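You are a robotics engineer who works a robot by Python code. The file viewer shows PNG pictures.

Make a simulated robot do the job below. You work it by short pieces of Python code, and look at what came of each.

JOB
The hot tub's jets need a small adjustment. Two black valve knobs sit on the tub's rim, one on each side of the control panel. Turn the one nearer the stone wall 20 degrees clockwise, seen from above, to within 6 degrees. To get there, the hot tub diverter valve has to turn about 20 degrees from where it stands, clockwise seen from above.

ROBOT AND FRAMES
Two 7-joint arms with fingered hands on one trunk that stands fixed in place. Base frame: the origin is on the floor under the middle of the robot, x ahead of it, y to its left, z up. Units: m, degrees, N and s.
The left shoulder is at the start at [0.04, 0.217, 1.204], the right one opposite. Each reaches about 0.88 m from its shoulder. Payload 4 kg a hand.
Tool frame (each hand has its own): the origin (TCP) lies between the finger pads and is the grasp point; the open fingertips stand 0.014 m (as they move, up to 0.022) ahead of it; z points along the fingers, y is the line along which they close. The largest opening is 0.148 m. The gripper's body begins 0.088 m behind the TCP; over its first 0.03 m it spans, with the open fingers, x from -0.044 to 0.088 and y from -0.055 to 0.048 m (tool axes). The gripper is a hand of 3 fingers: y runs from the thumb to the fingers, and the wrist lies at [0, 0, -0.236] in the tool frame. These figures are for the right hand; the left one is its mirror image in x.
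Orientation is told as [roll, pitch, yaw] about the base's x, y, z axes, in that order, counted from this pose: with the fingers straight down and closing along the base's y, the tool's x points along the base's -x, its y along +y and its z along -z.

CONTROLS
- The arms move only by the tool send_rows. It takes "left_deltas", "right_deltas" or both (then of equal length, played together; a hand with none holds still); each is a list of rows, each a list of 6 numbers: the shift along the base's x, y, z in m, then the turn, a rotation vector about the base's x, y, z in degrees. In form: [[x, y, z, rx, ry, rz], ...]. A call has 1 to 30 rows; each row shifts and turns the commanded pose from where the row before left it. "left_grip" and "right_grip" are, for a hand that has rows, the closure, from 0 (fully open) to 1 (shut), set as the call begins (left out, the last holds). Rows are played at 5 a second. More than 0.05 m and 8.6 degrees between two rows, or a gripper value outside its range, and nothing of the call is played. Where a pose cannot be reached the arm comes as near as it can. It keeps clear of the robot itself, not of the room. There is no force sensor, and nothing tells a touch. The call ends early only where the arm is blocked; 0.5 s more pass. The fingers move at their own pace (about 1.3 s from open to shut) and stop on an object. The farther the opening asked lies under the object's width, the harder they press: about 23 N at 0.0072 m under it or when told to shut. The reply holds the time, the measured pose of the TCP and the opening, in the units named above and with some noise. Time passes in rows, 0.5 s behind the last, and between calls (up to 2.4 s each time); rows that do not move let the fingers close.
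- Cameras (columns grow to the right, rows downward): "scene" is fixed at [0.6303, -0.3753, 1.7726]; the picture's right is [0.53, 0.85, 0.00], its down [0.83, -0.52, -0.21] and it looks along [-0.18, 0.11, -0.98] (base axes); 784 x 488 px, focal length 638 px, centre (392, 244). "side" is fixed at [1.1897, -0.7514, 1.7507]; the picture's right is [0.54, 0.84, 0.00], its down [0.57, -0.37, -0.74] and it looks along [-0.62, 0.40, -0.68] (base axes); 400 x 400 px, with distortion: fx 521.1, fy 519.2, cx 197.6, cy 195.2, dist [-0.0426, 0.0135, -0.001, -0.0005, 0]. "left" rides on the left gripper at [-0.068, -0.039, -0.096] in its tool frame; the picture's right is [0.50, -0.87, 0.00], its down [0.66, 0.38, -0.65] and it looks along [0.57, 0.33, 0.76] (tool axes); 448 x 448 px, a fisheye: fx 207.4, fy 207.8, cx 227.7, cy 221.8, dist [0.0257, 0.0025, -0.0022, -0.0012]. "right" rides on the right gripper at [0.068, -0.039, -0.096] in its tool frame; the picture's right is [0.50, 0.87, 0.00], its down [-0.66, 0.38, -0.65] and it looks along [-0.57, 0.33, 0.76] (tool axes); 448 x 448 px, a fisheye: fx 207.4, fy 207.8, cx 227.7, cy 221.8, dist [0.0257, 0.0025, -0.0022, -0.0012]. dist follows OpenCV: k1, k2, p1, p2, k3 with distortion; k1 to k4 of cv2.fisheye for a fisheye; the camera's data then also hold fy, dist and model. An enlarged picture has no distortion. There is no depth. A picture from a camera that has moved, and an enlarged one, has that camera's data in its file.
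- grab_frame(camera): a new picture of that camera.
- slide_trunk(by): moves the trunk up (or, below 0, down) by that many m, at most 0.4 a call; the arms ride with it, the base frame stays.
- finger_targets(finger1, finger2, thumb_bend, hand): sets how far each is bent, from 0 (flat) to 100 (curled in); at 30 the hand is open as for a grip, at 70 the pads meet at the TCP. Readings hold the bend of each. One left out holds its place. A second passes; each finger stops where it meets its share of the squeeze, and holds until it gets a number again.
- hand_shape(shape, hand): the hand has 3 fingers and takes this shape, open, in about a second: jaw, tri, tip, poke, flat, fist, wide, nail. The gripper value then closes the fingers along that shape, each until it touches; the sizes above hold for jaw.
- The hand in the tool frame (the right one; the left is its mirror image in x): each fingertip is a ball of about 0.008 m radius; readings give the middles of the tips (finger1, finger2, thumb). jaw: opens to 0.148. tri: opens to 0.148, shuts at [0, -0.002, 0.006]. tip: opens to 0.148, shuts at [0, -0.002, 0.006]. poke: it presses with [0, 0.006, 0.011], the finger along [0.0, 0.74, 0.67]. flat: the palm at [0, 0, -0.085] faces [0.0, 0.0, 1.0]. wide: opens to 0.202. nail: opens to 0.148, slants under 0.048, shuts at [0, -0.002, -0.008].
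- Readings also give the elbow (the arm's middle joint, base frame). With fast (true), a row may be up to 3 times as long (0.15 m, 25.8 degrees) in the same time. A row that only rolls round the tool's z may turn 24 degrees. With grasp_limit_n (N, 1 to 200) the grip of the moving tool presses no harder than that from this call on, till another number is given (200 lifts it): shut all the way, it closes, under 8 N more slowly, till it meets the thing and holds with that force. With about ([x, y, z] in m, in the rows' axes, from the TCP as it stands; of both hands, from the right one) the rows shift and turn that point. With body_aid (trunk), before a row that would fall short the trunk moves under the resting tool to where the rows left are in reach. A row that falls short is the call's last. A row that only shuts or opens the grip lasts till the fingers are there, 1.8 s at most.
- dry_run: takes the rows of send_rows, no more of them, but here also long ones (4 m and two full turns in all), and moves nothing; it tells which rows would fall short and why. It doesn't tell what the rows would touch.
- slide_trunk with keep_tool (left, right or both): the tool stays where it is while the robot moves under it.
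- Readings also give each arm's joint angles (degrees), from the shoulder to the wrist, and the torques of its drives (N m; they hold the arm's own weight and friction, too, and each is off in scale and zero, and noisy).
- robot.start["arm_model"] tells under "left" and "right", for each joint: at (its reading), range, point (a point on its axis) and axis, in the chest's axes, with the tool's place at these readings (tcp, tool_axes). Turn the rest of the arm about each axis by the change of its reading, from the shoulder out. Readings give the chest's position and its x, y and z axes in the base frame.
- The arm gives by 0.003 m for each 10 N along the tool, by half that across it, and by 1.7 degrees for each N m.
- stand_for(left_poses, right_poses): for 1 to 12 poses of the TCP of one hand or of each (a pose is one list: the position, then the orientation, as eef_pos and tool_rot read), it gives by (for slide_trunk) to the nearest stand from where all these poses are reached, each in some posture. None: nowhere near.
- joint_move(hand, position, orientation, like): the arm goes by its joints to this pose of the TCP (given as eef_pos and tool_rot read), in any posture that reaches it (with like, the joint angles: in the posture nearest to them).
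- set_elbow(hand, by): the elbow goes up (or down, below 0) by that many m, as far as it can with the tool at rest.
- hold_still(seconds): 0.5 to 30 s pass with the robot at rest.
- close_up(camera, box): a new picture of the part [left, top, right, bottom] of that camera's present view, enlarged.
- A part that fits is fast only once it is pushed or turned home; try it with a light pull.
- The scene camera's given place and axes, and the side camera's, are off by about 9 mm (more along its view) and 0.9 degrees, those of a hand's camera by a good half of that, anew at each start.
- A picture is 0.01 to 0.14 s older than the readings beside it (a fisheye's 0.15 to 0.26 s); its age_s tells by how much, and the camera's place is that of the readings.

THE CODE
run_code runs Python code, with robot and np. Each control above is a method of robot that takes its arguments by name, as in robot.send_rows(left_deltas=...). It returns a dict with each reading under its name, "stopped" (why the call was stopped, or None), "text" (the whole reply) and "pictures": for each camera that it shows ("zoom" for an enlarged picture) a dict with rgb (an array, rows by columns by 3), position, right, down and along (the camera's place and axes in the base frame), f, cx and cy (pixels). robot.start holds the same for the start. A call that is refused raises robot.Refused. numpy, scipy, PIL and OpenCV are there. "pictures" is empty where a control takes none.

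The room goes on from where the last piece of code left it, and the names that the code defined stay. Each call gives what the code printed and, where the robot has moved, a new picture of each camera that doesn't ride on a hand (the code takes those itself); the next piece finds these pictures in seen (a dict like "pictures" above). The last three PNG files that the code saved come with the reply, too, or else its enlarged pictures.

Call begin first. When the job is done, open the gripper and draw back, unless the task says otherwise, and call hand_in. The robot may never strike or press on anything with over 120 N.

Request:
begin()

```text
The code runs in /workdir/runs/start0.
time_s: 0.0
left_eef_pos: [0.452, -0.0391, 1.176]
left_tool_rot: [0.0, 0.1, 0.1]
left_finger_gap: 0.1477
left_shape: jaw
left_bend: [30.0, 30.0, 30.0]
left_fingertips: [[-0.0709, 0.0412, 0.0053], [0.0709, 0.0417, 0.0064], [-0.0002, -0.082, 0.0058]]
left_joint angles: [119.8, 6.3, -93.5, 83.5, -98.3, 113.9, -50.4]
left_joint torques: [16.9, 2.26, 6.27, -1.85, -0.22, -0.07, -0.05]
left_elbow: [0.358, 0.2267, 1.3844]
right_eef_pos: [0.3526, -0.3835, 1.1007]
right_tool_rot: [0.1, 0.0, 0.0]
right_finger_gap: 0.1481
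right_shape: jaw
right_bend: [30.0, 30.0, 30.0]
right_fingertips: [[0.071, 0.0406, 0.0064], [-0.071, 0.041, 0.0056], [0.0003, -0.0814, 0.0053]]
right_joint angles: [-14.6, 119.6, 20.6, 121.3, -91.7, 93.9, 99.7]
right_joint torques: [8.44, 11.59, 6.25, -2.82, -0.17, 0.33, -0.01]
right_elbow: [0.1145, -0.5295, 1.3806]
trunk travel left (down, up): [-0.375, 0.131]
chest position: [0.005, -0.0014, 1.2023]
chest axes: [[1.0, 0.0, -0.0038], [0.0, 1.0, 0.0019], [0.0038, -0.0019, 1.0]]
at 0 s; pictures: scene, side
```

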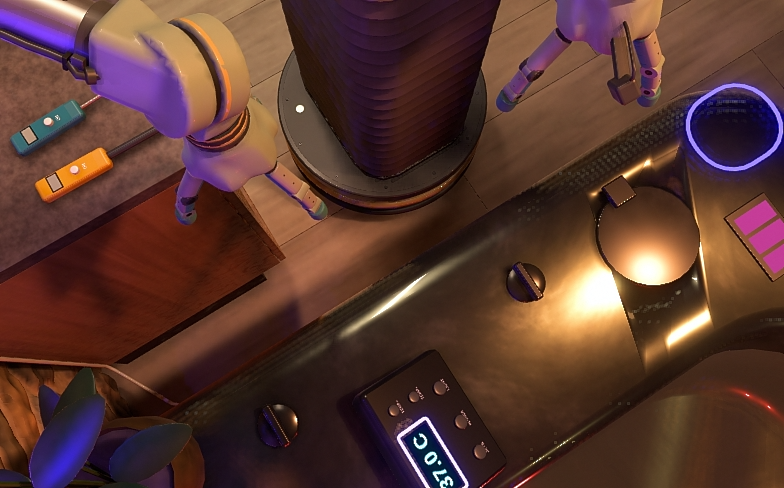

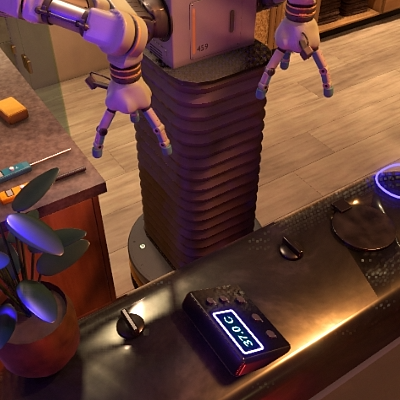

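```python
from PIL import Image
import cv2
print(robot.start.keys())
for c in ['left','right']:
    r=robot.grab_frame(camera=c)
    p=r['pictures'][c]
    print({k:v for k,v in p.items() if k!='rgb'})
    Image.fromarray(p['rgb']).resize((896,896),Image.LANCZOS).save(f'{c}.png')
p=robot.start['pictures']['scene']
print({k:v for k,v in p.items() if k!='rgb'})
Image.fromarray(p['rgb']).resize((1568,976),Image.LANCZOS).save('scene.png')
print(robot.start['arm_model'])
```

```text
dict_keys(['stopped', 'text', 'time_s', 'left_eef_pos', 'left_tool_rot', 'left_finger_gap', 'left_shape', 'left_bend', 'left_fingertips', 'left_joint angles', 'left_joint torques', 'left_elbow', 'right_eef_pos', 'right_tool_rot', 'right_finger_gap', 'right_shape', 'right_bend', 'right_fingertips', 'right_joint angles', 'right_joint torques', 'right_elbow', 'trunk travel left (down, up)', 'chest position', 'chest axes', 'pictures', 'arm_model'])
{'position': array([ 0.5205, -0.0792,  1.2719]), 'right': array([-0.4985, -0.8669,  0.0014]), 'down': array([-0.6552,  0.3778,  0.6541]), 'along': array([-0.5676,  0.3252, -0.7563]), 'f': 207.4, 'cx': 227.7, 'cy': 221.8, 'fy': 207.8, 'dist': array([ 0.0257,  0.0025, -0.0022, -0.0012]), 'model': 'fisheye', 'age_s': 0.209}
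{'position': array([ 0.2856, -0.4234,  1.1965]), 'right': array([-0.5   ,  0.866 ,  0.0023]), 'down': array([0.6555, 0.3768, 0.6544]), 'along': array([ 0.5658,  0.3287, -0.7561]), 'f': 207.4, 'cx': 227.7, 'cy': 221.8, 'fy': 207.8, 'dist': array([ 0.0257,  0.0025, -0.0022, -0.0012]), 'model': 'fisheye', 'age_s': 0.165}
{'position': array([ 0.6303, -0.3753,  1.7726]), 'right': array([0.5267, 0.85  , 0.    ]), 'down': array([ 0.8313, -0.5151, -0.2089]), 'along': array([-0.1776,  0.11  , -0.9779]), 'f': 637.5, 'cx': 392.0, 'cy': 244.0, 'age_s': 0.026}
{'left': {'at': [119.75, 6.29, -93.53, 83.45, -98.3, 113.94, -50.35], 'range': [[-66.0, 170.0], [-23.0, 147.0], [-147.0, 147.0], [2.0, 144.0], [-164.0, 164.0], [-164.0, 164.0], [-172.0, 172.0]], 'point': [[0.0355, 0.1487, 0.0007], [0.0355, 0.2189, 0.0005], [0.1298, 0.231, 0.0549], [0.3538, 0.2294, 0.1819], [0.3988, 0.1496, 0.202], [0.4409, -0.0342, 0.2133], [0.4413, -0.0344, 0.1583]], 'axis': [[0.0, -1.0, 0.0019], [-0.4995, 0.0017, 0.8663], [-0.8611, -0.1104, -0.4963], [0.4927, 0.0596, -0.8682], [-0.2228, 0.973, -0.0597], [0.5477, 0.6702, 0.5009], [-0.0064, 0.0042, 1.0]], 'slides': [False, False, False, False, False, False, False], 'tcp': [0.4424, -0.0352, -0.0224], 'tool_axes': [[-1.0, -0.0023, -0.0064], [-0.0023, 1.0, -0.0042], [0.0064, -0.0042, -1.0]]}, 'right': {'at': [-14.63, 119.55, 20.6, 121.33, -91.7, 93.86, 99.68], 'range': [[-66.0, 170.0], [-23.0, 147.0], [-147.0, 147.0], [2.0, 144.0], [-164.0, 164.0], [-164.0, 164.0], [-172.0, 172.0]], 'point': [[0.0355, -0.1441, 0.0012], [0.0355, -0.2142, 0.0014], [0.0489, -0.3094, 0.0539], [0.1099, -0.5264, 0.1784], [0.1973, -0.4926, 0.1743], [0.3438, -0.3793, 0.1374], [0.3442, -0.3794, 0.0824]], 'axis': [[0.0, -1.0, 0.0019], [-0.9685, 0.0005, 0.2489], [0.1228, -0.869, 0.4794], [-0.1381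, 0.4634, 0.8753], [0.7757, 0.6001, -0.1953], [-0.1415, 0.8526, -0.5031], [0.0073, -0.0022, -1.0]], 'slides': [False, False, False, False, False, False, False], 'tcp': [0.3456, -0.3798, -0.0983], 'tool_axes': [[-1.0, 0.0005, -0.0073], [0.0006, 1.0, -0.0022], [0.0073, -0.0022, -1.0]]}}
at 0 s; pictures: left.png, right.png, scene.png
```

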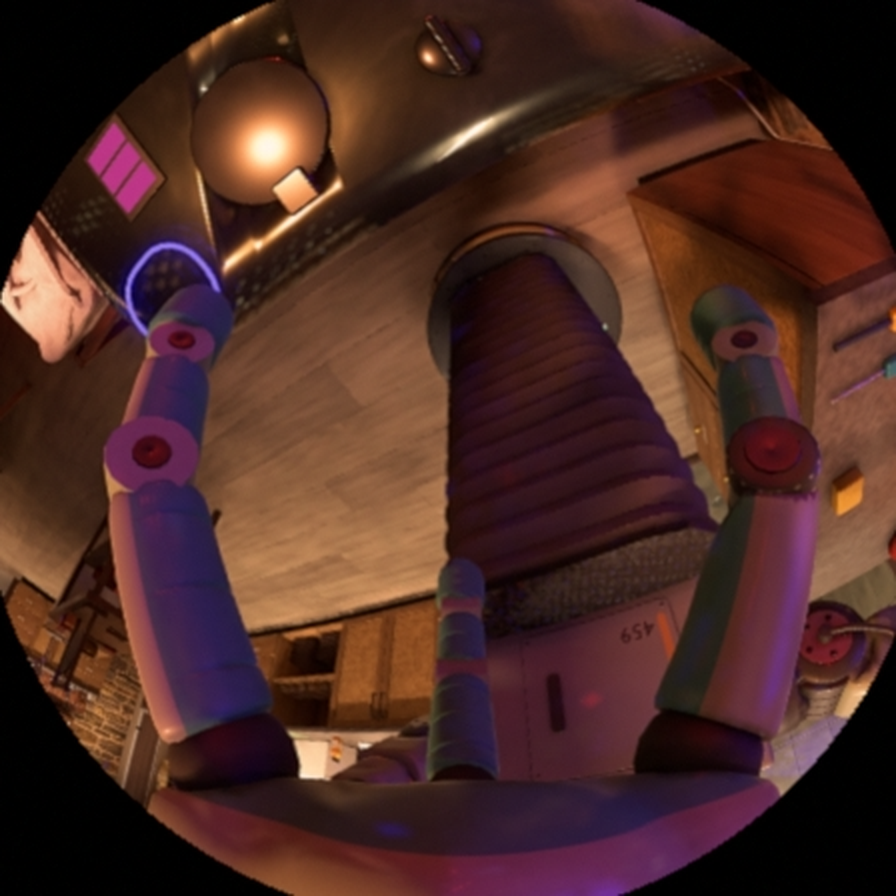

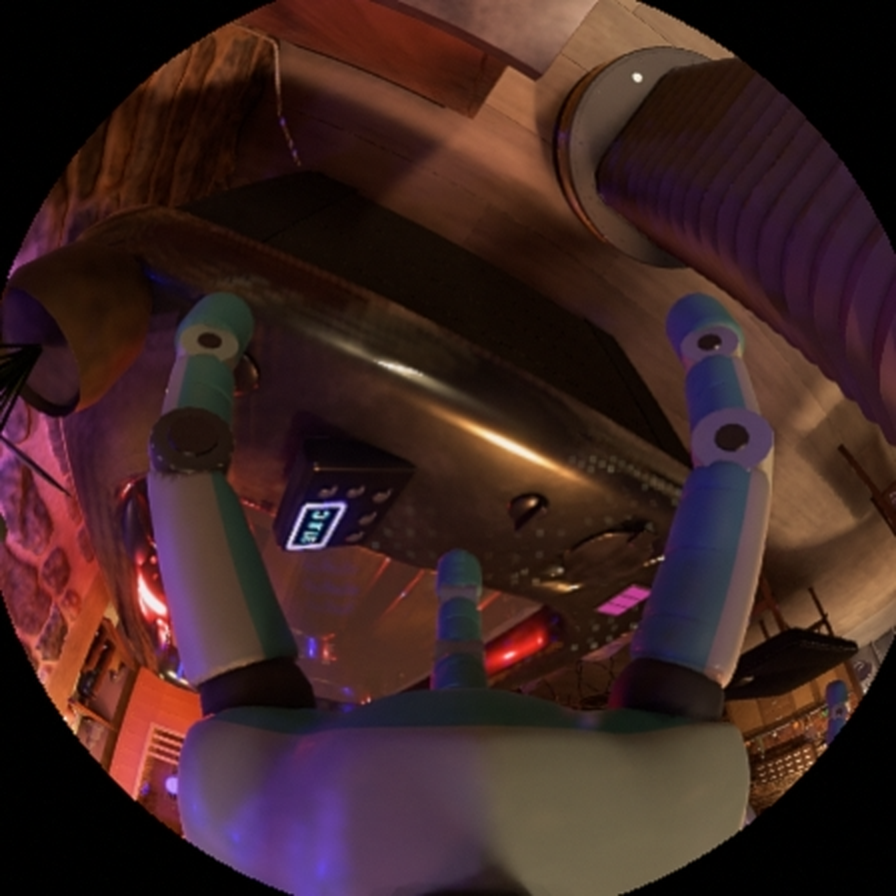

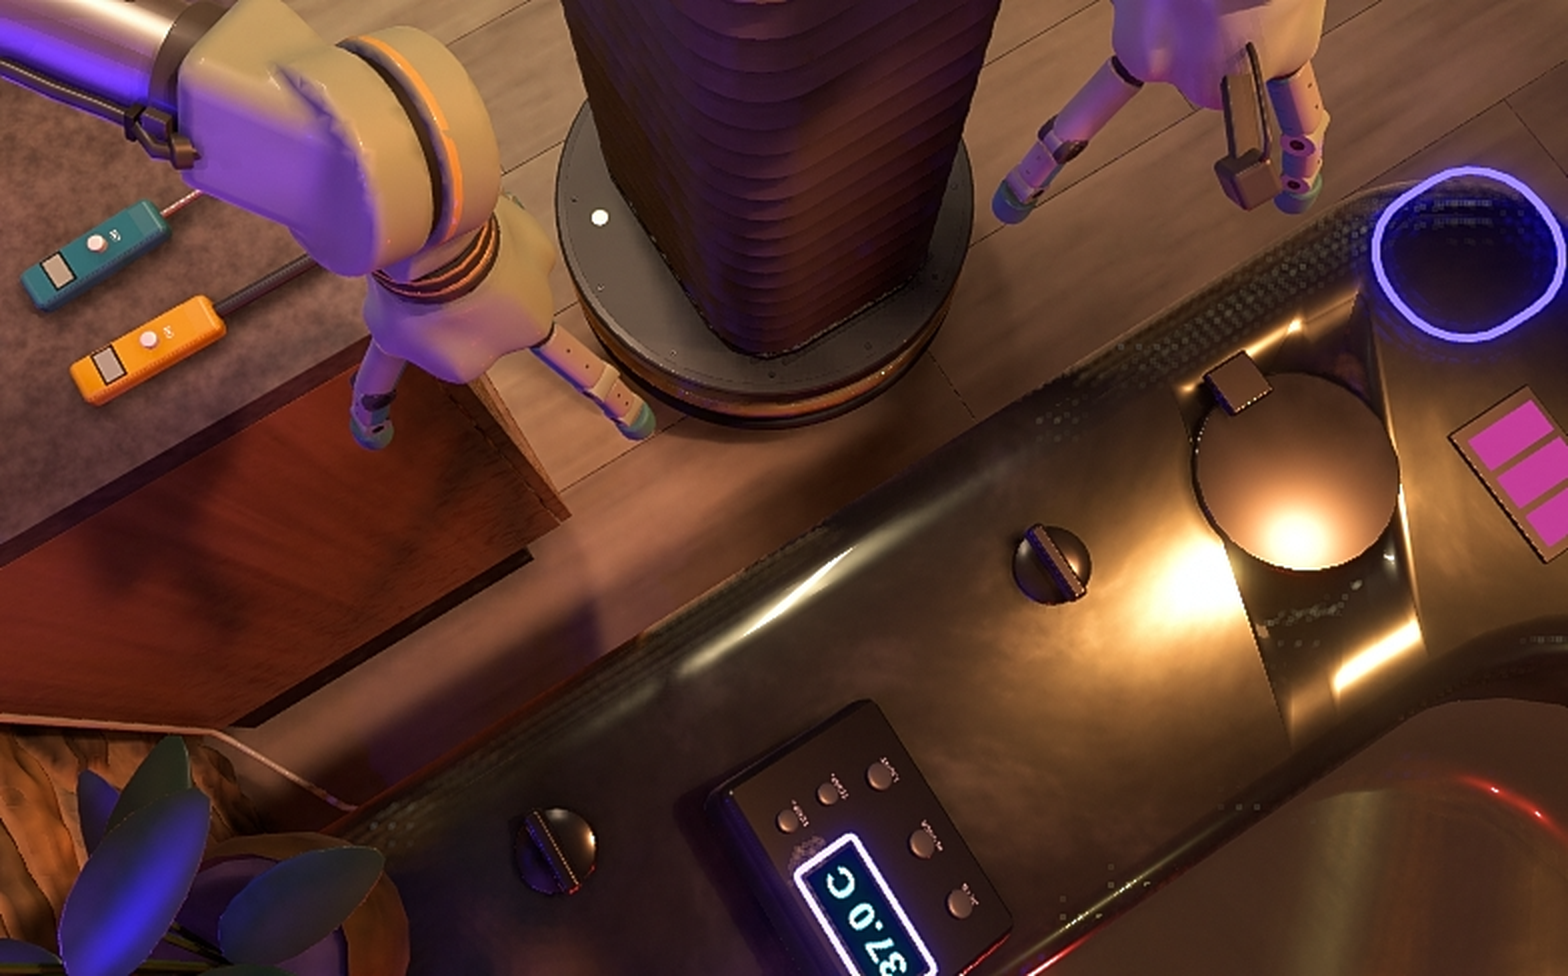

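```python
def sv(p,name,scale=1):
    im=Image.fromarray(p['rgb'])
    if scale!=1: im=im.resize((int(im.width*scale),int(im.height*scale)),Image.LANCZOS)
    im.save(name)
def info(p): return {k:v for k,v in p.items() if k!='rgb'}
Z={}
r=robot.close_up(camera='scene',box=[228,385,328,465]); Z['s0']=r['pictures']['zoom']; print(info(Z['s0']),Z['s0']['rgb'].shape)
r=robot.close_up(camera='side',box=[95,290,165,360]); Z['d0']=r['pictures']['zoom']; print(info(Z['d0']),Z['d0']['rgb'].shape)
r=robot.close_up(camera='right',box=[0,120,160,400]); Z['w']=r['pictures']['zoom']; print(info(Z['w']))
sv(Z['s0'],'a.png');sv(Z['d0'],'b.png');sv(Z['w'],'c.png')
print(info(robot.start['pictures']['side']))
```

```text
{'position': array([ 0.6303, -0.3753,  1.7726]), 'right': array([0.5267, 0.85  , 0.    ]), 'down': array([ 0.8313, -0.5151, -0.2089]), 'along': array([-0.1776,  0.11  , -0.9779]), 'f': 3889.0, 'cx': 1087.4, 'cy': -860.1, 'age_s': 0.026} (488, 784, 3)
{'position': array([ 1.1897, -0.7514,  1.7507]), 'right': array([0.5408, 0.8412, 0.    ]), 'down': array([ 0.5696, -0.3662, -0.7359]), 'along': array([-0.619 ,  0.3979, -0.6771]), 'f': 2926.6, 'cx': 581.5, 'cy': -535.5, 'age_s': 0.044} (400, 400, 3)
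{'position': array([ 0.2856, -0.4234,  1.1965]), 'right': array([-0.5   ,  0.866 ,  0.0023]), 'down': array([0.6555, 0.3768, 0.6544]), 'along': array([ 0.5658,  0.3287, -0.7561]), 'f': 104.4, 'cx': 223.8, 'cy': 223.8, 'age_s': 0.165}
{'position': array([ 1.1897, -0.7514,  1.7507]), 'right': array([0.5408, 0.8412, 0.    ]), 'down': array([ 0.5696, -0.3662, -0.7359]), 'along': array([-0.619 ,  0.3979, -0.6771]), 'f': 521.1, 'cx': 197.6, 'cy': 195.2, 'fy': 519.2, 'dist': array([-0.0426,  0.0135, -0.001 , -0.0005,  0.    ]), 'model': 'radial', 'age_s': 0.044}
at 0 s; pictures: a.png, b.png, c.png
```

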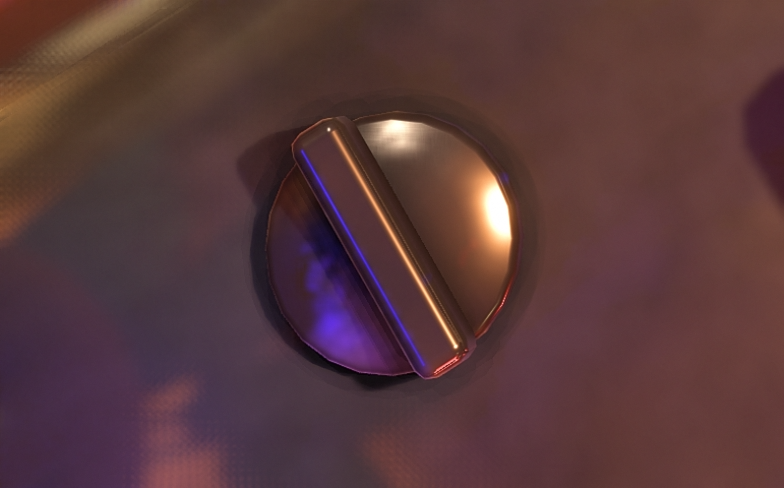

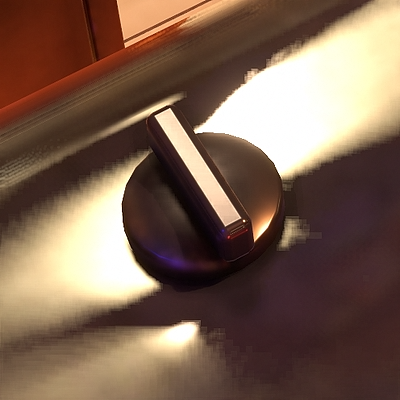

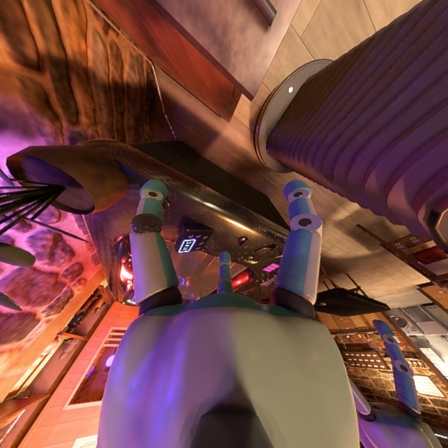

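```python
def ray(p,u,v):
    fx=p['f']; fy=p.get('fy',fx)
    x=(u-p['cx'])/fx; y=(v-p['cy'])/fy
    m=p.get('model')
    if m=='fisheye':
        td=np.hypot(x,y); t=td; k=p['dist']
        for _ in range(20): t=td/(1+k[0]*t**2+k[1]*t**4+k[2]*t**6+k[3]*t**8)
        d=np.array([x/td*np.sin(t),y/td*np.sin(t),np.cos(t)])
    elif m=='radial':
        q=cv2.undistortPoints(np.array([[[u,v]]],float),np.array([[fx,0,p['cx']],[0,fy,p['cy']],[0,0,1]]),np.array(p['dist']))[0,0]
        d=np.array([q[0],q[1],1])
    else: d=np.array([x,y,1])
    w=d[0]*p['right']+d[1]*p['down']+d[2]*p['along']
    return np.array(p['position']),w/np.linalg.norm(w)
def proj(p,X):
    d=np.array(X)-p['position']; c=np.array([d@p['right'],d@p['down'],d@p['along']])
    fx=p['f']; fy=p.get('fy',fx); m=p.get('model')
    if m=='fisheye':
        r=np.hypot(c[0],c[1]); t=np.arctan2(r,c[2]); k=p['dist']
        td=t*(1+k[0]*t**2+k[1]*t**4+k[2]*t**6+k[3]*t**8)
        return np.array([p['cx']+fx*td*c[0]/r,p['cy']+fy*td*c[1]/r])
    x,y=c[0]/c[2],c[1]/c[2]
    if m=='radial':
        k=p['dist']; r2=x*x+y*y; s=1+k[0]*r2+k[1]*r2*r2; x,y=x*s,y*s
    return np.array([p['cx']+fx*x,p['cy']+fy*y])
def tri(rays):
    A=np.zeros((3,3));b=np.zeros(3)
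    for o,d in rays:
        M=np.eye(3)-np.outer(d,d);A+=M;b+=M@o
    X=np.linalg.solve(A,b)
    return X,[round(float(np.linalg.norm(np.cross(X-o,d))),4) for o,d in rays]
def onz(p,u,v,z):
    o,d=ray(p,u,v); return o+d*(z-o[2])/d[2]
np.set_printoptions(precision=4,suppress=True)
A,e=tri([ray(Z['s0'],316,138),ray(Z['d0'],162,112)]);print(A,e)
B,e=tri([ray(Z['s0'],443,358),ray(Z['d0'],233,222)]);print(B,e)
print(B-A,np.degrees(np.arctan2(*(B-A)[[1,0]])))
print(tri([ray(Z['s0'],393,244),ray(Z['d0'],203,207)]))
S=robot.start['pictures']
print('other knob',tri([ray(S['scene'],528,281),ray(S['side'],291,244)]))
print('orange', tri([ray(S['scene'],186,216),ray(S['side'],97,152)]),tri([ray(S['scene'],318,210),ray(S['side'],168,149)]))
print('left', tri([ray(S['scene'],506,102),ray(S['side'],261,95)]),tri([ray(S['scene'],648,98),ray(S['side'],328,92)]))
r=robot.close_up(camera='side',box=[0,160,200,400]); Z['pl']=r['pictures']['zoom']; sv(Z['pl'],'a.png',2)
r=robot.close_up(camera='scene',box=[0,300,330,488]); Z['pl2']=r['pictures']['zoom']; sv(Z['pl2'],'b.png',1.5)
```

```text
[ 0.5711 -0.5431  0.8445] [0.0046, 0.0046]
[ 0.6284 -0.5428  0.8461] [0.0038, 0.0038]
[0.0574 0.0004 0.0017] 0.3520133958253945
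(array([ 0.6003, -0.5438,  0.8205]), [0.0048, 0.0048])
other knob (array([ 0.6161, -0.1258,  0.8385]), [0.0033, 0.0033])
orange (array([ 0.3642, -0.4711,  1.0946]), [0.0044, 0.0044]) (array([ 0.4346, -0.3442,  1.0943]), [0.0048, 0.0048])
left (array([ 0.4556, -0.124 ,  1.1597]), [0.0039, 0.0039]) (array([ 0.5292, -0.    ,  1.164 ]), [0.0028, 0.0028])
at 0 s; pictures: a.png, b.png
```

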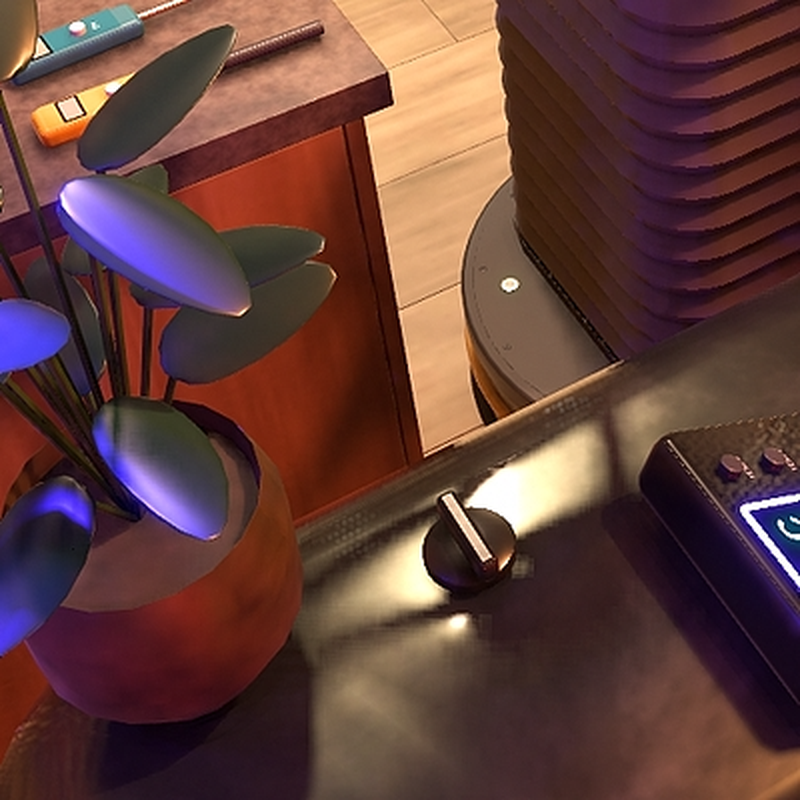

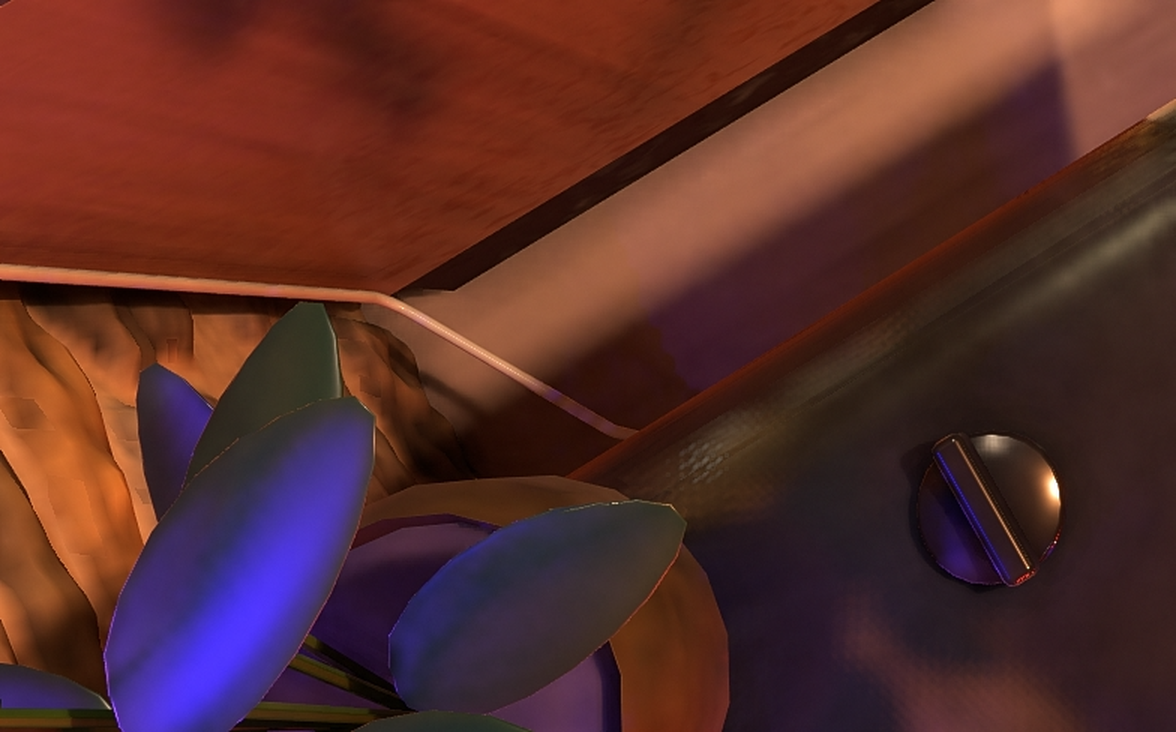

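```python
P1,P2=Z['pl'],Z['pl2']
print(P1['rgb'].shape,P2['rgb'].shape)
for nm,a,b in [('leaf R',(333,275),(682,518)),('leaf R alt',(324,243),(682,518)),('big leaf',(247,310),(360,400)),('big leaf alt',(233,28),(360,400)),('green',(233,28),(315,303)),('green',(324,243),(315,303)),('green',(165,170),(315,303))]:
    print(nm,tri([ray(P1,a[0]/2,a[1]/2),ray(P2,b[0]/1.5,b[1]/1.5)]))
for z in [0.82,0.9,0.95]: print('pot edge',z,onz(P2,728/1.5,680/1.5,z))
for rp in [[0,0,0],[0,0,-20],[0,-10,0],[0,-15,0],[0,-20,0]]:
    r=robot.stand_for(right_poses=[[0.59,-0.54,0.835]+rp,[0.59,-0.54,0.93]+rp])
    print(rp,r['text'])
```

```text
(400, 400, 3) (488, 784, 3)
leaf R (array([ 0.5617, -0.581 ,  1.0646]), [0.0035, 0.0035])
leaf R alt (array([ 0.5615, -0.5782,  1.0867]), [0.0007, 0.0007])
big leaf (array([ 0.4901, -0.6398,  1.0194]), [0.0332, 0.0332])
big leaf alt (array([ 0.5111, -0.5913,  1.2074]), [0.0043, 0.0043])
green (array([ 0.4847, -0.5906,  1.1918]), [0.0108, 0.0108])
green (array([ 0.4854, -0.6038,  1.0663]), [0.0551, 0.0551])
green (array([ 0.4545, -0.6349,  1.0861]), [0.007, 0.007])
pot edge 0.82 [ 0.6    -0.6699  0.82  ]
pot edge 0.9 [ 0.6025 -0.6451  0.9   ]
pot edge 0.95 [ 0.6041 -0.6297  0.95  ]
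[0, 0, 0] by: None
[0, 0, -20] by: None
[0, -10, 0] by: -0.1
[0, -15, 0] by: -0.1
[0, -20, 0] by: -0.1
at 0 s; pictures: scene, side
```

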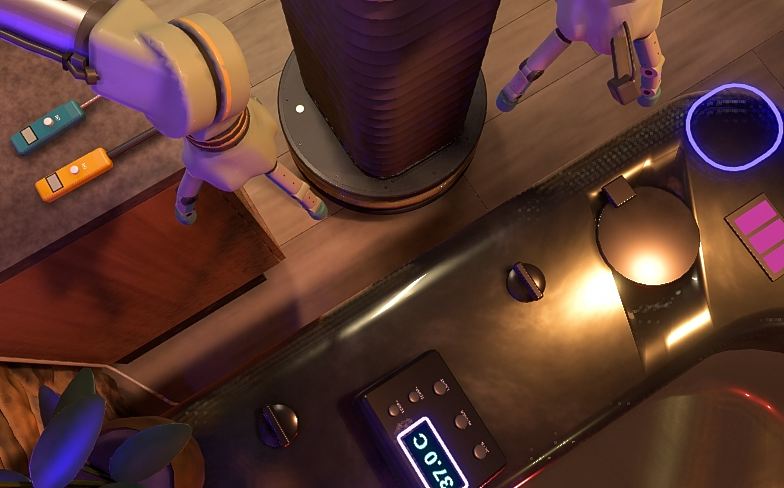

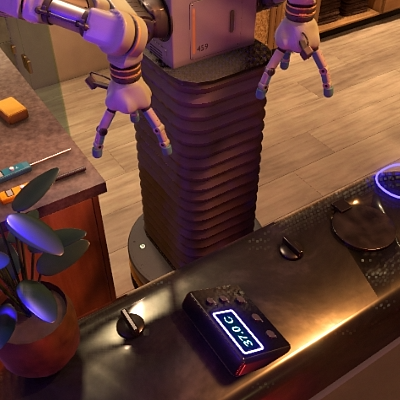

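```python
from scipy.spatial.transform import Rotation as Rot
R0=np.diag([-1.,1,-1])
def Rof(rpy): return Rot.from_euler('xyz',rpy,degrees=True).as_matrix()@R0
def rpyof(R): return Rot.from_matrix(R@R0.T).as_euler('xyz',degrees=True)
def rows_to(p0,Ra,p1,Rb,step=0.02,ang=4):
    dp=np.array(p1)-np.array(p0); rv=Rot.from_matrix(Rb@Ra.T).as_rotvec(degrees=True)
    n=int(max(1,np.ceil(np.linalg.norm(dp)/step),np.ceil(np.linalg.norm(rv)/ang)))
    return [list(map(float,np.r_[dp/n,rv/n]))]*n
def show(r,h='right'):
    print('stopped',r['stopped'])
    for k in ['eef_pos','tool_rot','finger_gap','bend','fingertips','joint angles','joint torques','elbow']: print(' ',k,r[h+'_'+k])
r=robot.slide_trunk(by=-0.1); show(r)
r=robot.send_rows(right_deltas=[[0]*6]*4,right_grip=0.65); show(r)
cur_p=np.array(r['right_eef_pos']); cur_R=Rof(r['right_tool_rot'])
Rg=Rof([-12,-18,0]); K=np.array([0.59,-0.54,0.835])
pre=K-Rg[:,2]*0.11
print('pre',pre,'wrist at grasp',K-Rg[:,2]*0.236)
rows=rows_to(cur_p,cur_R,pre,Rg,0.03,5)+rows_to(pre,Rg,K,Rg,0.03)+rows_to(K,Rg,K,Rof([-12,-18,-25]),0.03,5)
print(robot.dry_run(right_deltas=rows)['text'])
```

```text
stopped None
  eef_pos [0.3544, -0.3838, 1.001]
  tool_rot [0.1, 0.0, 0.0]
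  finger_gap 0.1481
  bend [30.0, 30.0, 30.0]
  fingertips [[0.071, 0.0406, 0.0064], [-0.071, 0.041, 0.0056], [0.0003, -0.0814, 0.0053]]
  joint angles [-14.8, 119.5, 20.5, 121.2, -91.7, 93.7, 99.6]
  joint torques [7.59, 11.08, 6.01, -2.71, -0.26, 0.2, 0.01]
  elbow [0.116, -0.5284, 1.2824]
stopped None
  eef_pos [0.3519, -0.3822, 1.0026]
  tool_rot [0.2, 0.1, 0.0]
  finger_gap 0.0524
  bend [56.0, 56.0, 55.0]
  fingertips [[0.0288, 0.0168, 0.0057], [-0.029, 0.0173, 0.0057], [0.0003, -0.0339, 0.0058]]
  joint angles [-14.6, 119.6, 20.6, 121.5, -91.5, 93.8, 99.8]
  joint torques [8.76, 12.13, 6.01, -2.71, -0.14, 0.43, -0.01]
  elbow [0.1141, -0.5303, 1.2818]
pre [ 0.5568 -0.5171  0.9373] wrist at grasp [ 0.5187 -0.4909  1.0545]
every row is in reach
right fingertips at the last pose, as now bent (base frame): [[0.575, -0.516, 0.816], [0.625, -0.54, 0.834], [0.576, -0.572, 0.836]]
at 6 s; pictures: scene, side
```

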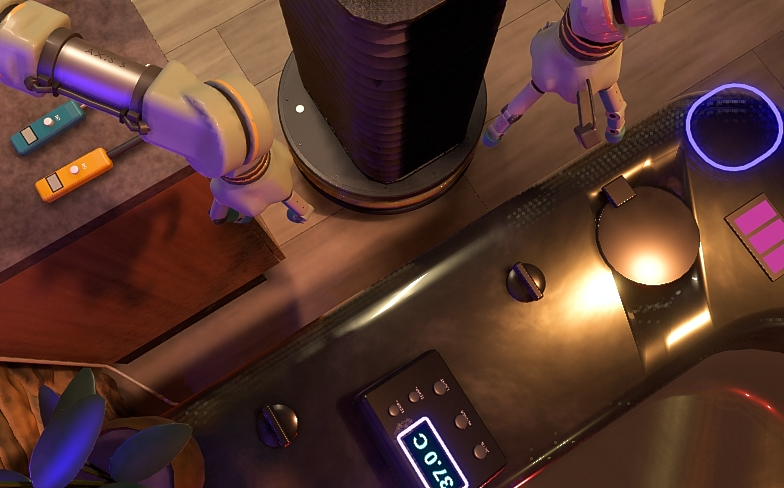

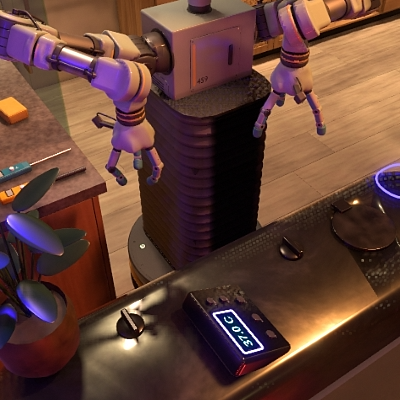

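```python
def go(p,R,step=0.02,ang=4,grip=None,**kw):
    global cur_p,cur_R
    rows=rows_to(cur_p,cur_R,p,R,step,ang)
    if grip is not None: kw['right_grip']=grip
    r=robot.send_rows(right_deltas=rows,**kw)
    cur_p=np.array(p,float);cur_R=R
    show(r); return r
r=go([0.51,-0.46,0.94],Rg)
H=[]
r=robot.grab_frame(camera='right'); H.append(r['pictures']['right']); sv(H[-1],'a.png',2); print(info(H[-1]), proj(H[-1],[0.59,-0.54,0.847]))
```

```text
stopped None
  eef_pos [0.5094, -0.4597, 0.9391]
  tool_rot [-11.9, -18.1, 0.1]
  finger_gap 0.0521
  bend [56.0, 56.0, 55.0]
  fingertips [[0.0288, 0.0168, 0.0057], [-0.029, 0.0173, 0.0057], [0.0003, -0.0339, 0.0058]]
  joint angles [-37.6, 123.9, 24.8, 105.8, -109.5, 69.5, 112.3]
  joint torques [11.98, 10.27, 6.84, -2.65, -0.52, 0.07, 0.03]
  elbow [0.194, -0.5126, 1.2598]
{'position': array([ 0.4142, -0.4774,  1.0156]), 'right': array([-0.4238,  0.8456, -0.3245]), 'down': array([0.4491, 0.5073, 0.7355]), 'along': array([ 0.7866,  0.166 , -0.5947]), 'f': 207.4, 'cx': 227.7, 'cy': 221.8, 'fy': 207.8, 'dist': array([ 0.0257,  0.0025, -0.0022, -0.0012]), 'model': 'fisheye', 'age_s': 0.167} [165.4912 155.9724]
at 8 s; pictures: scene, side, a.png
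```

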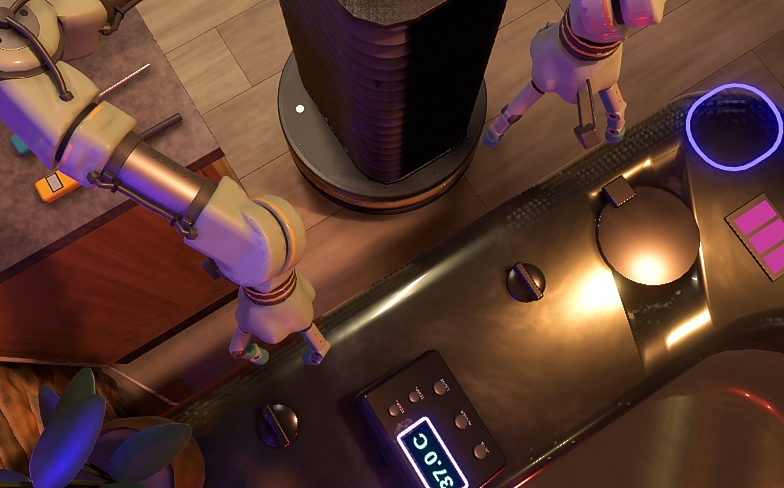

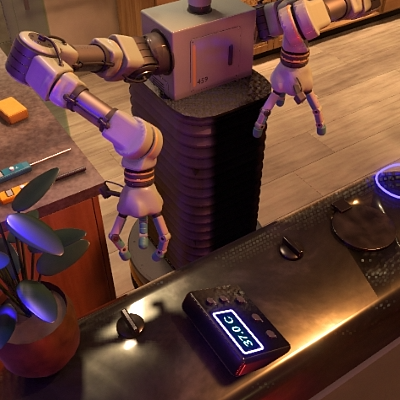

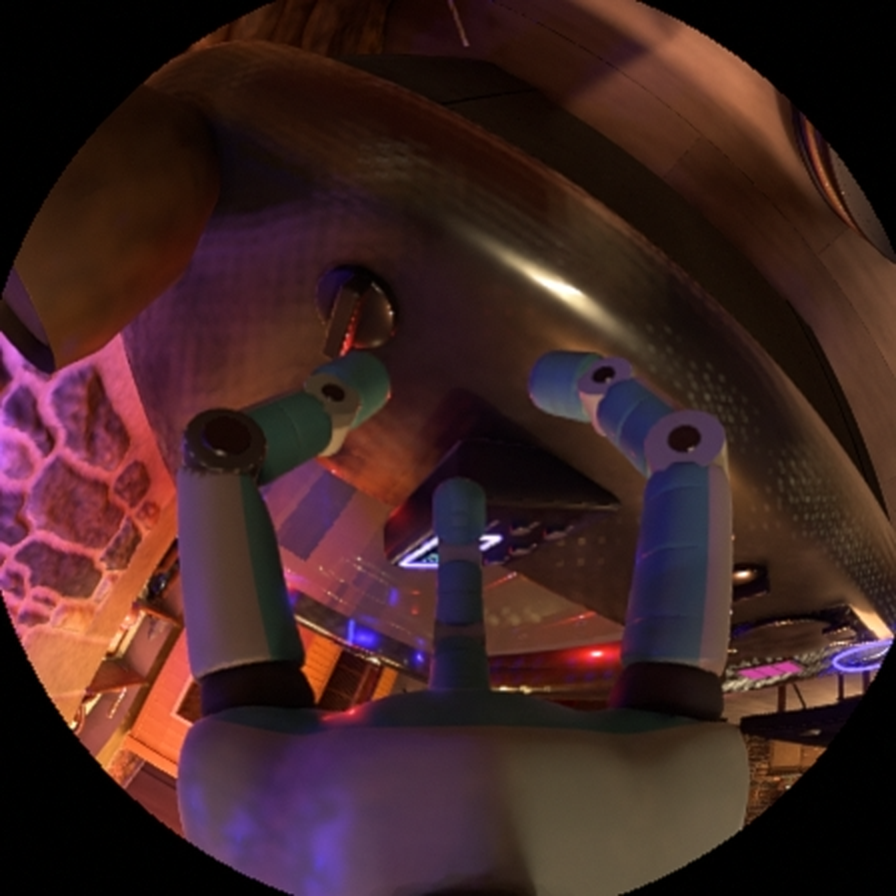

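```python
r=robot.close_up(camera='right',box=[145,122,215,192]); Z['h0']=r['pictures']['zoom']; print(info(Z['h0']))
def gam(p,name,scale=2,g=0.6):
    a=(255*(p['rgb']/255.)**g).astype(np.uint8); im=Image.fromarray(a); im.resize((int(im.width*scale),int(im.height*scale)),Image.LANCZOS).save(name)
gam(Z['h0'],'a.png')
r=go(K-Rg[:,2]*0.075,Rg)
r=robot.grab_frame(camera='right'); H.append(r['pictures']['right']); gam(H[-1],'b.png'); u,v=proj(H[-1],[0.59,-0.54,0.835]);print(u,v)
r=robot.close_up(camera='right',box=[int(u-50),int(v-50),int(u+50),int(v+50)]); Z['h1']=r['pictures']['zoom']; gam(Z['h1'],'c.png'); print(info(Z['h1']))
```

```text
{'position': array([ 0.4142, -0.4774,  1.0156]), 'right': array([-0.4238,  0.8456, -0.3245]), 'down': array([0.4491, 0.5073, 0.7355]), 'along': array([ 0.7866,  0.166 , -0.5947]), 'f': 1112.5, 'cx': 510.5, 'cy': 608.4, 'age_s': 0.167}
stopped None
  eef_pos [0.568, -0.5241, 0.9044]
  tool_rot [-11.8, -18.1, 0.1]
  finger_gap 0.0521
  bend [56.0, 56.0, 55.0]
  fingertips [[0.0288, 0.0168, 0.0057], [-0.029, 0.0173, 0.0057], [0.0003, -0.0339, 0.0058]]
  joint angles [-51.2, 125.8, 28.9, 84.3, -100.0, 61.9, 97.7]
  joint torques [15.36, 8.07, 5.86, -2.95, -0.49, 0.01, 0.0]
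  elbow [0.2288, -0.507, 1.2262]
226.96589481600606 162.4816272241531
{'position': array([ 0.4713, -0.5427,  0.9808]), 'right': array([-0.4225,  0.8465, -0.3238]), 'down': array([0.4485, 0.5058, 0.7369]), 'along': array([ 0.7876,  0.1662, -0.5933]), 'f': 822.6, 'cx': 231.6, 'cy': 486.4, 'age_s': 0.165}
at 10 s; pictures: scene, side, a.png, b.png, c.png
```

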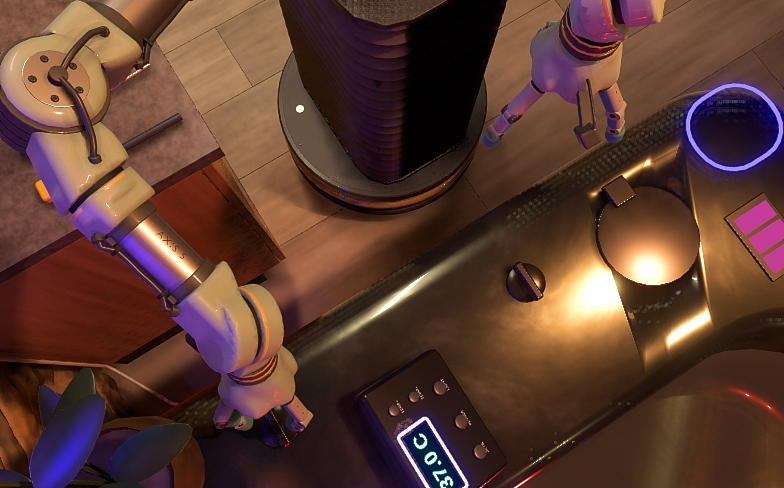

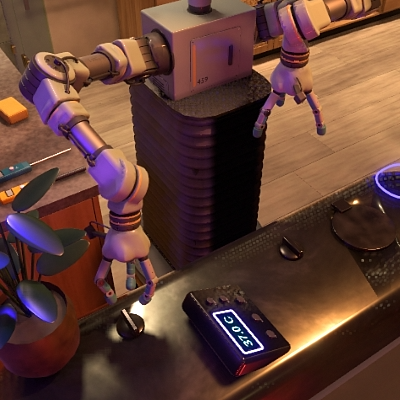

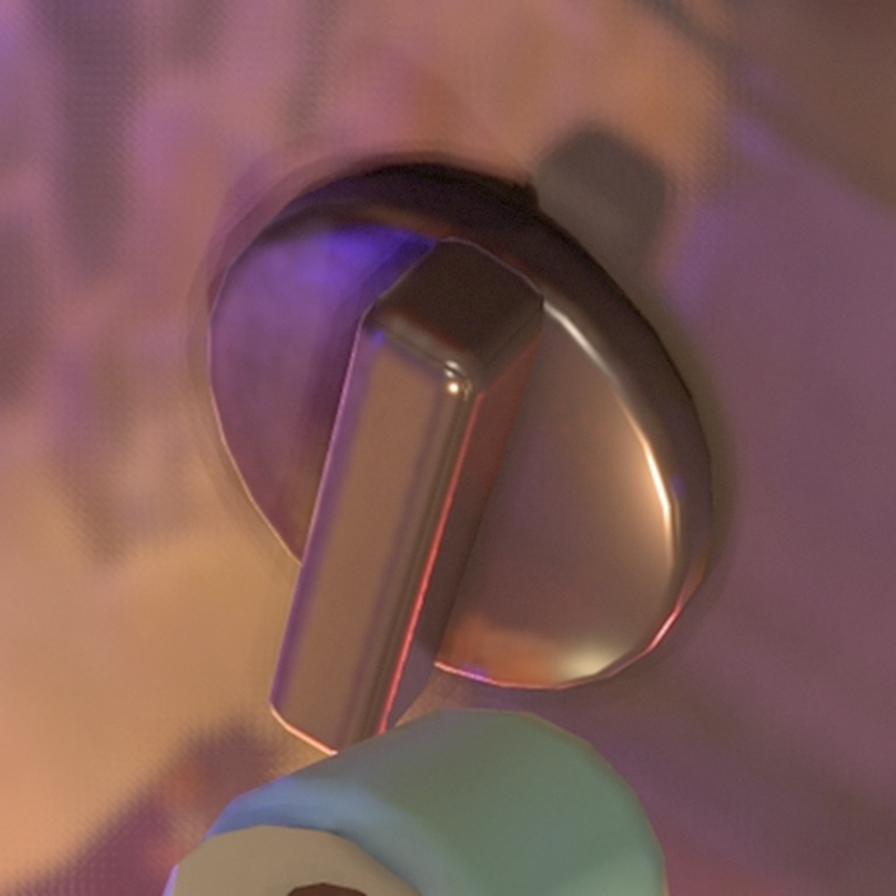

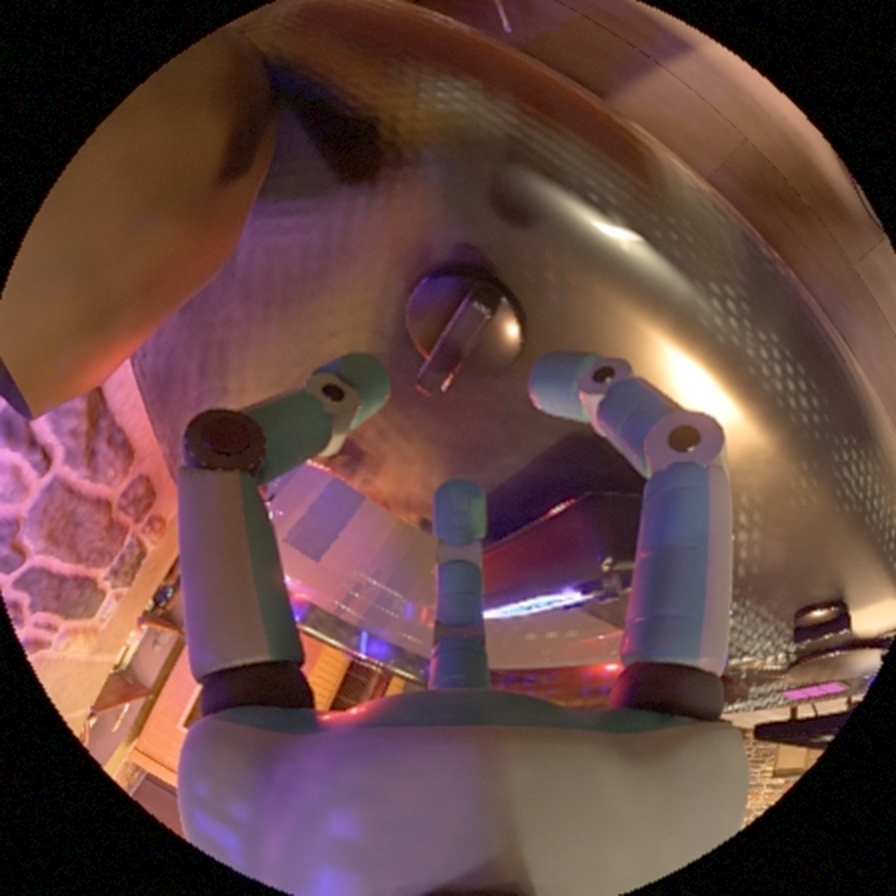

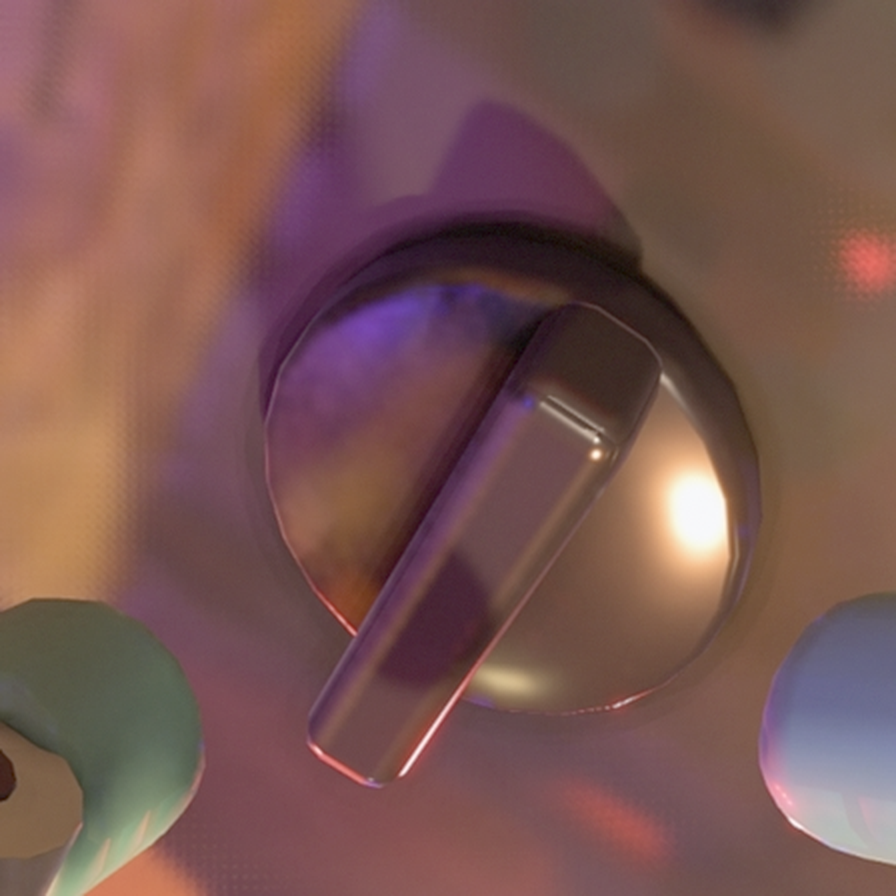

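```python
h0,h1=Z['h0'],Z['h1']
for nm,a,b in [('near top',(420,355),(565,415)),('far top',(318,738),(353,768)),('near bot',(497,265),(620,330)),('hl',(454,387),(596,454)),('blue',(376,337),(527,402))]:
    print(nm,tri([ray(h0,a[0]/2,a[1]/2),ray(h1,b[0]/2,b[1]/2)]))
# fingertips check
rr=robot.hold_still(seconds=0.5)
Rm=Rof(rr['right_tool_rot']);pm=np.array(rr['right_eef_pos'])
for t in rr['right_fingertips']:
    X=pm+Rm@np.array(t); print(t,X,proj(H[-1],X)*2,proj(h1,X)*2)
r=robot.close_up(camera='right',box=[150,150,310,290]); Z['f']=r['pictures']['zoom']; 
im=(255*(Z['f']['rgb']/255.)**0.6).astype(np.uint8); im=cv2.resize(im,None,fx=2,fy=2,interpolation=cv2.INTER_CUBIC)
for t in rr['right_fingertips']:
    X=pm+Rm@np.array(t); u=proj(Z['f'],X)*2; d=(X-Z['f']['position'])@Z['f']['along']
    cv2.circle(im,(int(u[0]),int(u[1])),int(2*Z['f']['f']*0.008/d),(255,255,0),1)
Image.fromarray(im).save('a.png')
r=robot.close_up(camera='side',box=[85,260,175,350]); Z['d1']=r['pictures']['zoom']
im=(255*(Z['d1']['rgb']/255.)**0.6).astype(np.uint8); im=cv2.resize(im,None,fx=2,fy=2,interpolation=cv2.INTER_CUBIC)
for t in rr['right_fingertips']:
    X=pm+Rm@np.array(t); u=proj(Z['d1'],X)*2; d=(X-Z['d1']['position'])@Z['d1']['along']
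    cv2.circle(im,(int(u[0]),int(u[1])),int(2*Z['d1']['f']*0.008/d),(255,255,0),1)
Image.fromarray(im).save('b.png')
```

```text
near top (array([ 0.5709, -0.5344,  0.8426]), [0.0018, 0.0018])
far top (array([ 0.6297, -0.5328,  0.844 ]), [0.0011, 0.0011])
near bot (array([ 0.568 , -0.5338,  0.8291]), [0.0014, 0.0014])
hl (array([ 0.5716, -0.53  ,  0.8434]), [0.0014, 0.0014])
blue (array([ 0.5706, -0.5383,  0.8443]), [0.0016, 0.0016])
[0.0288, 0.0168, 0.0057] [ 0.5439 -0.5092  0.8874] [551.122  377.2562] [852.3131 703.6295]
[-0.029, 0.0173, 0.0057] [ 0.5989 -0.5086  0.9052] [453.8754 495.0276] [ 457.1244 1177.3471]
[0.0003, -0.0339, 0.0058] [ 0.5679 -0.5588  0.9061] [351.9296 375.3006] [ 41.1832 694.769 ]
at 10 s; pictures: scene, side, a.png, b.png
```

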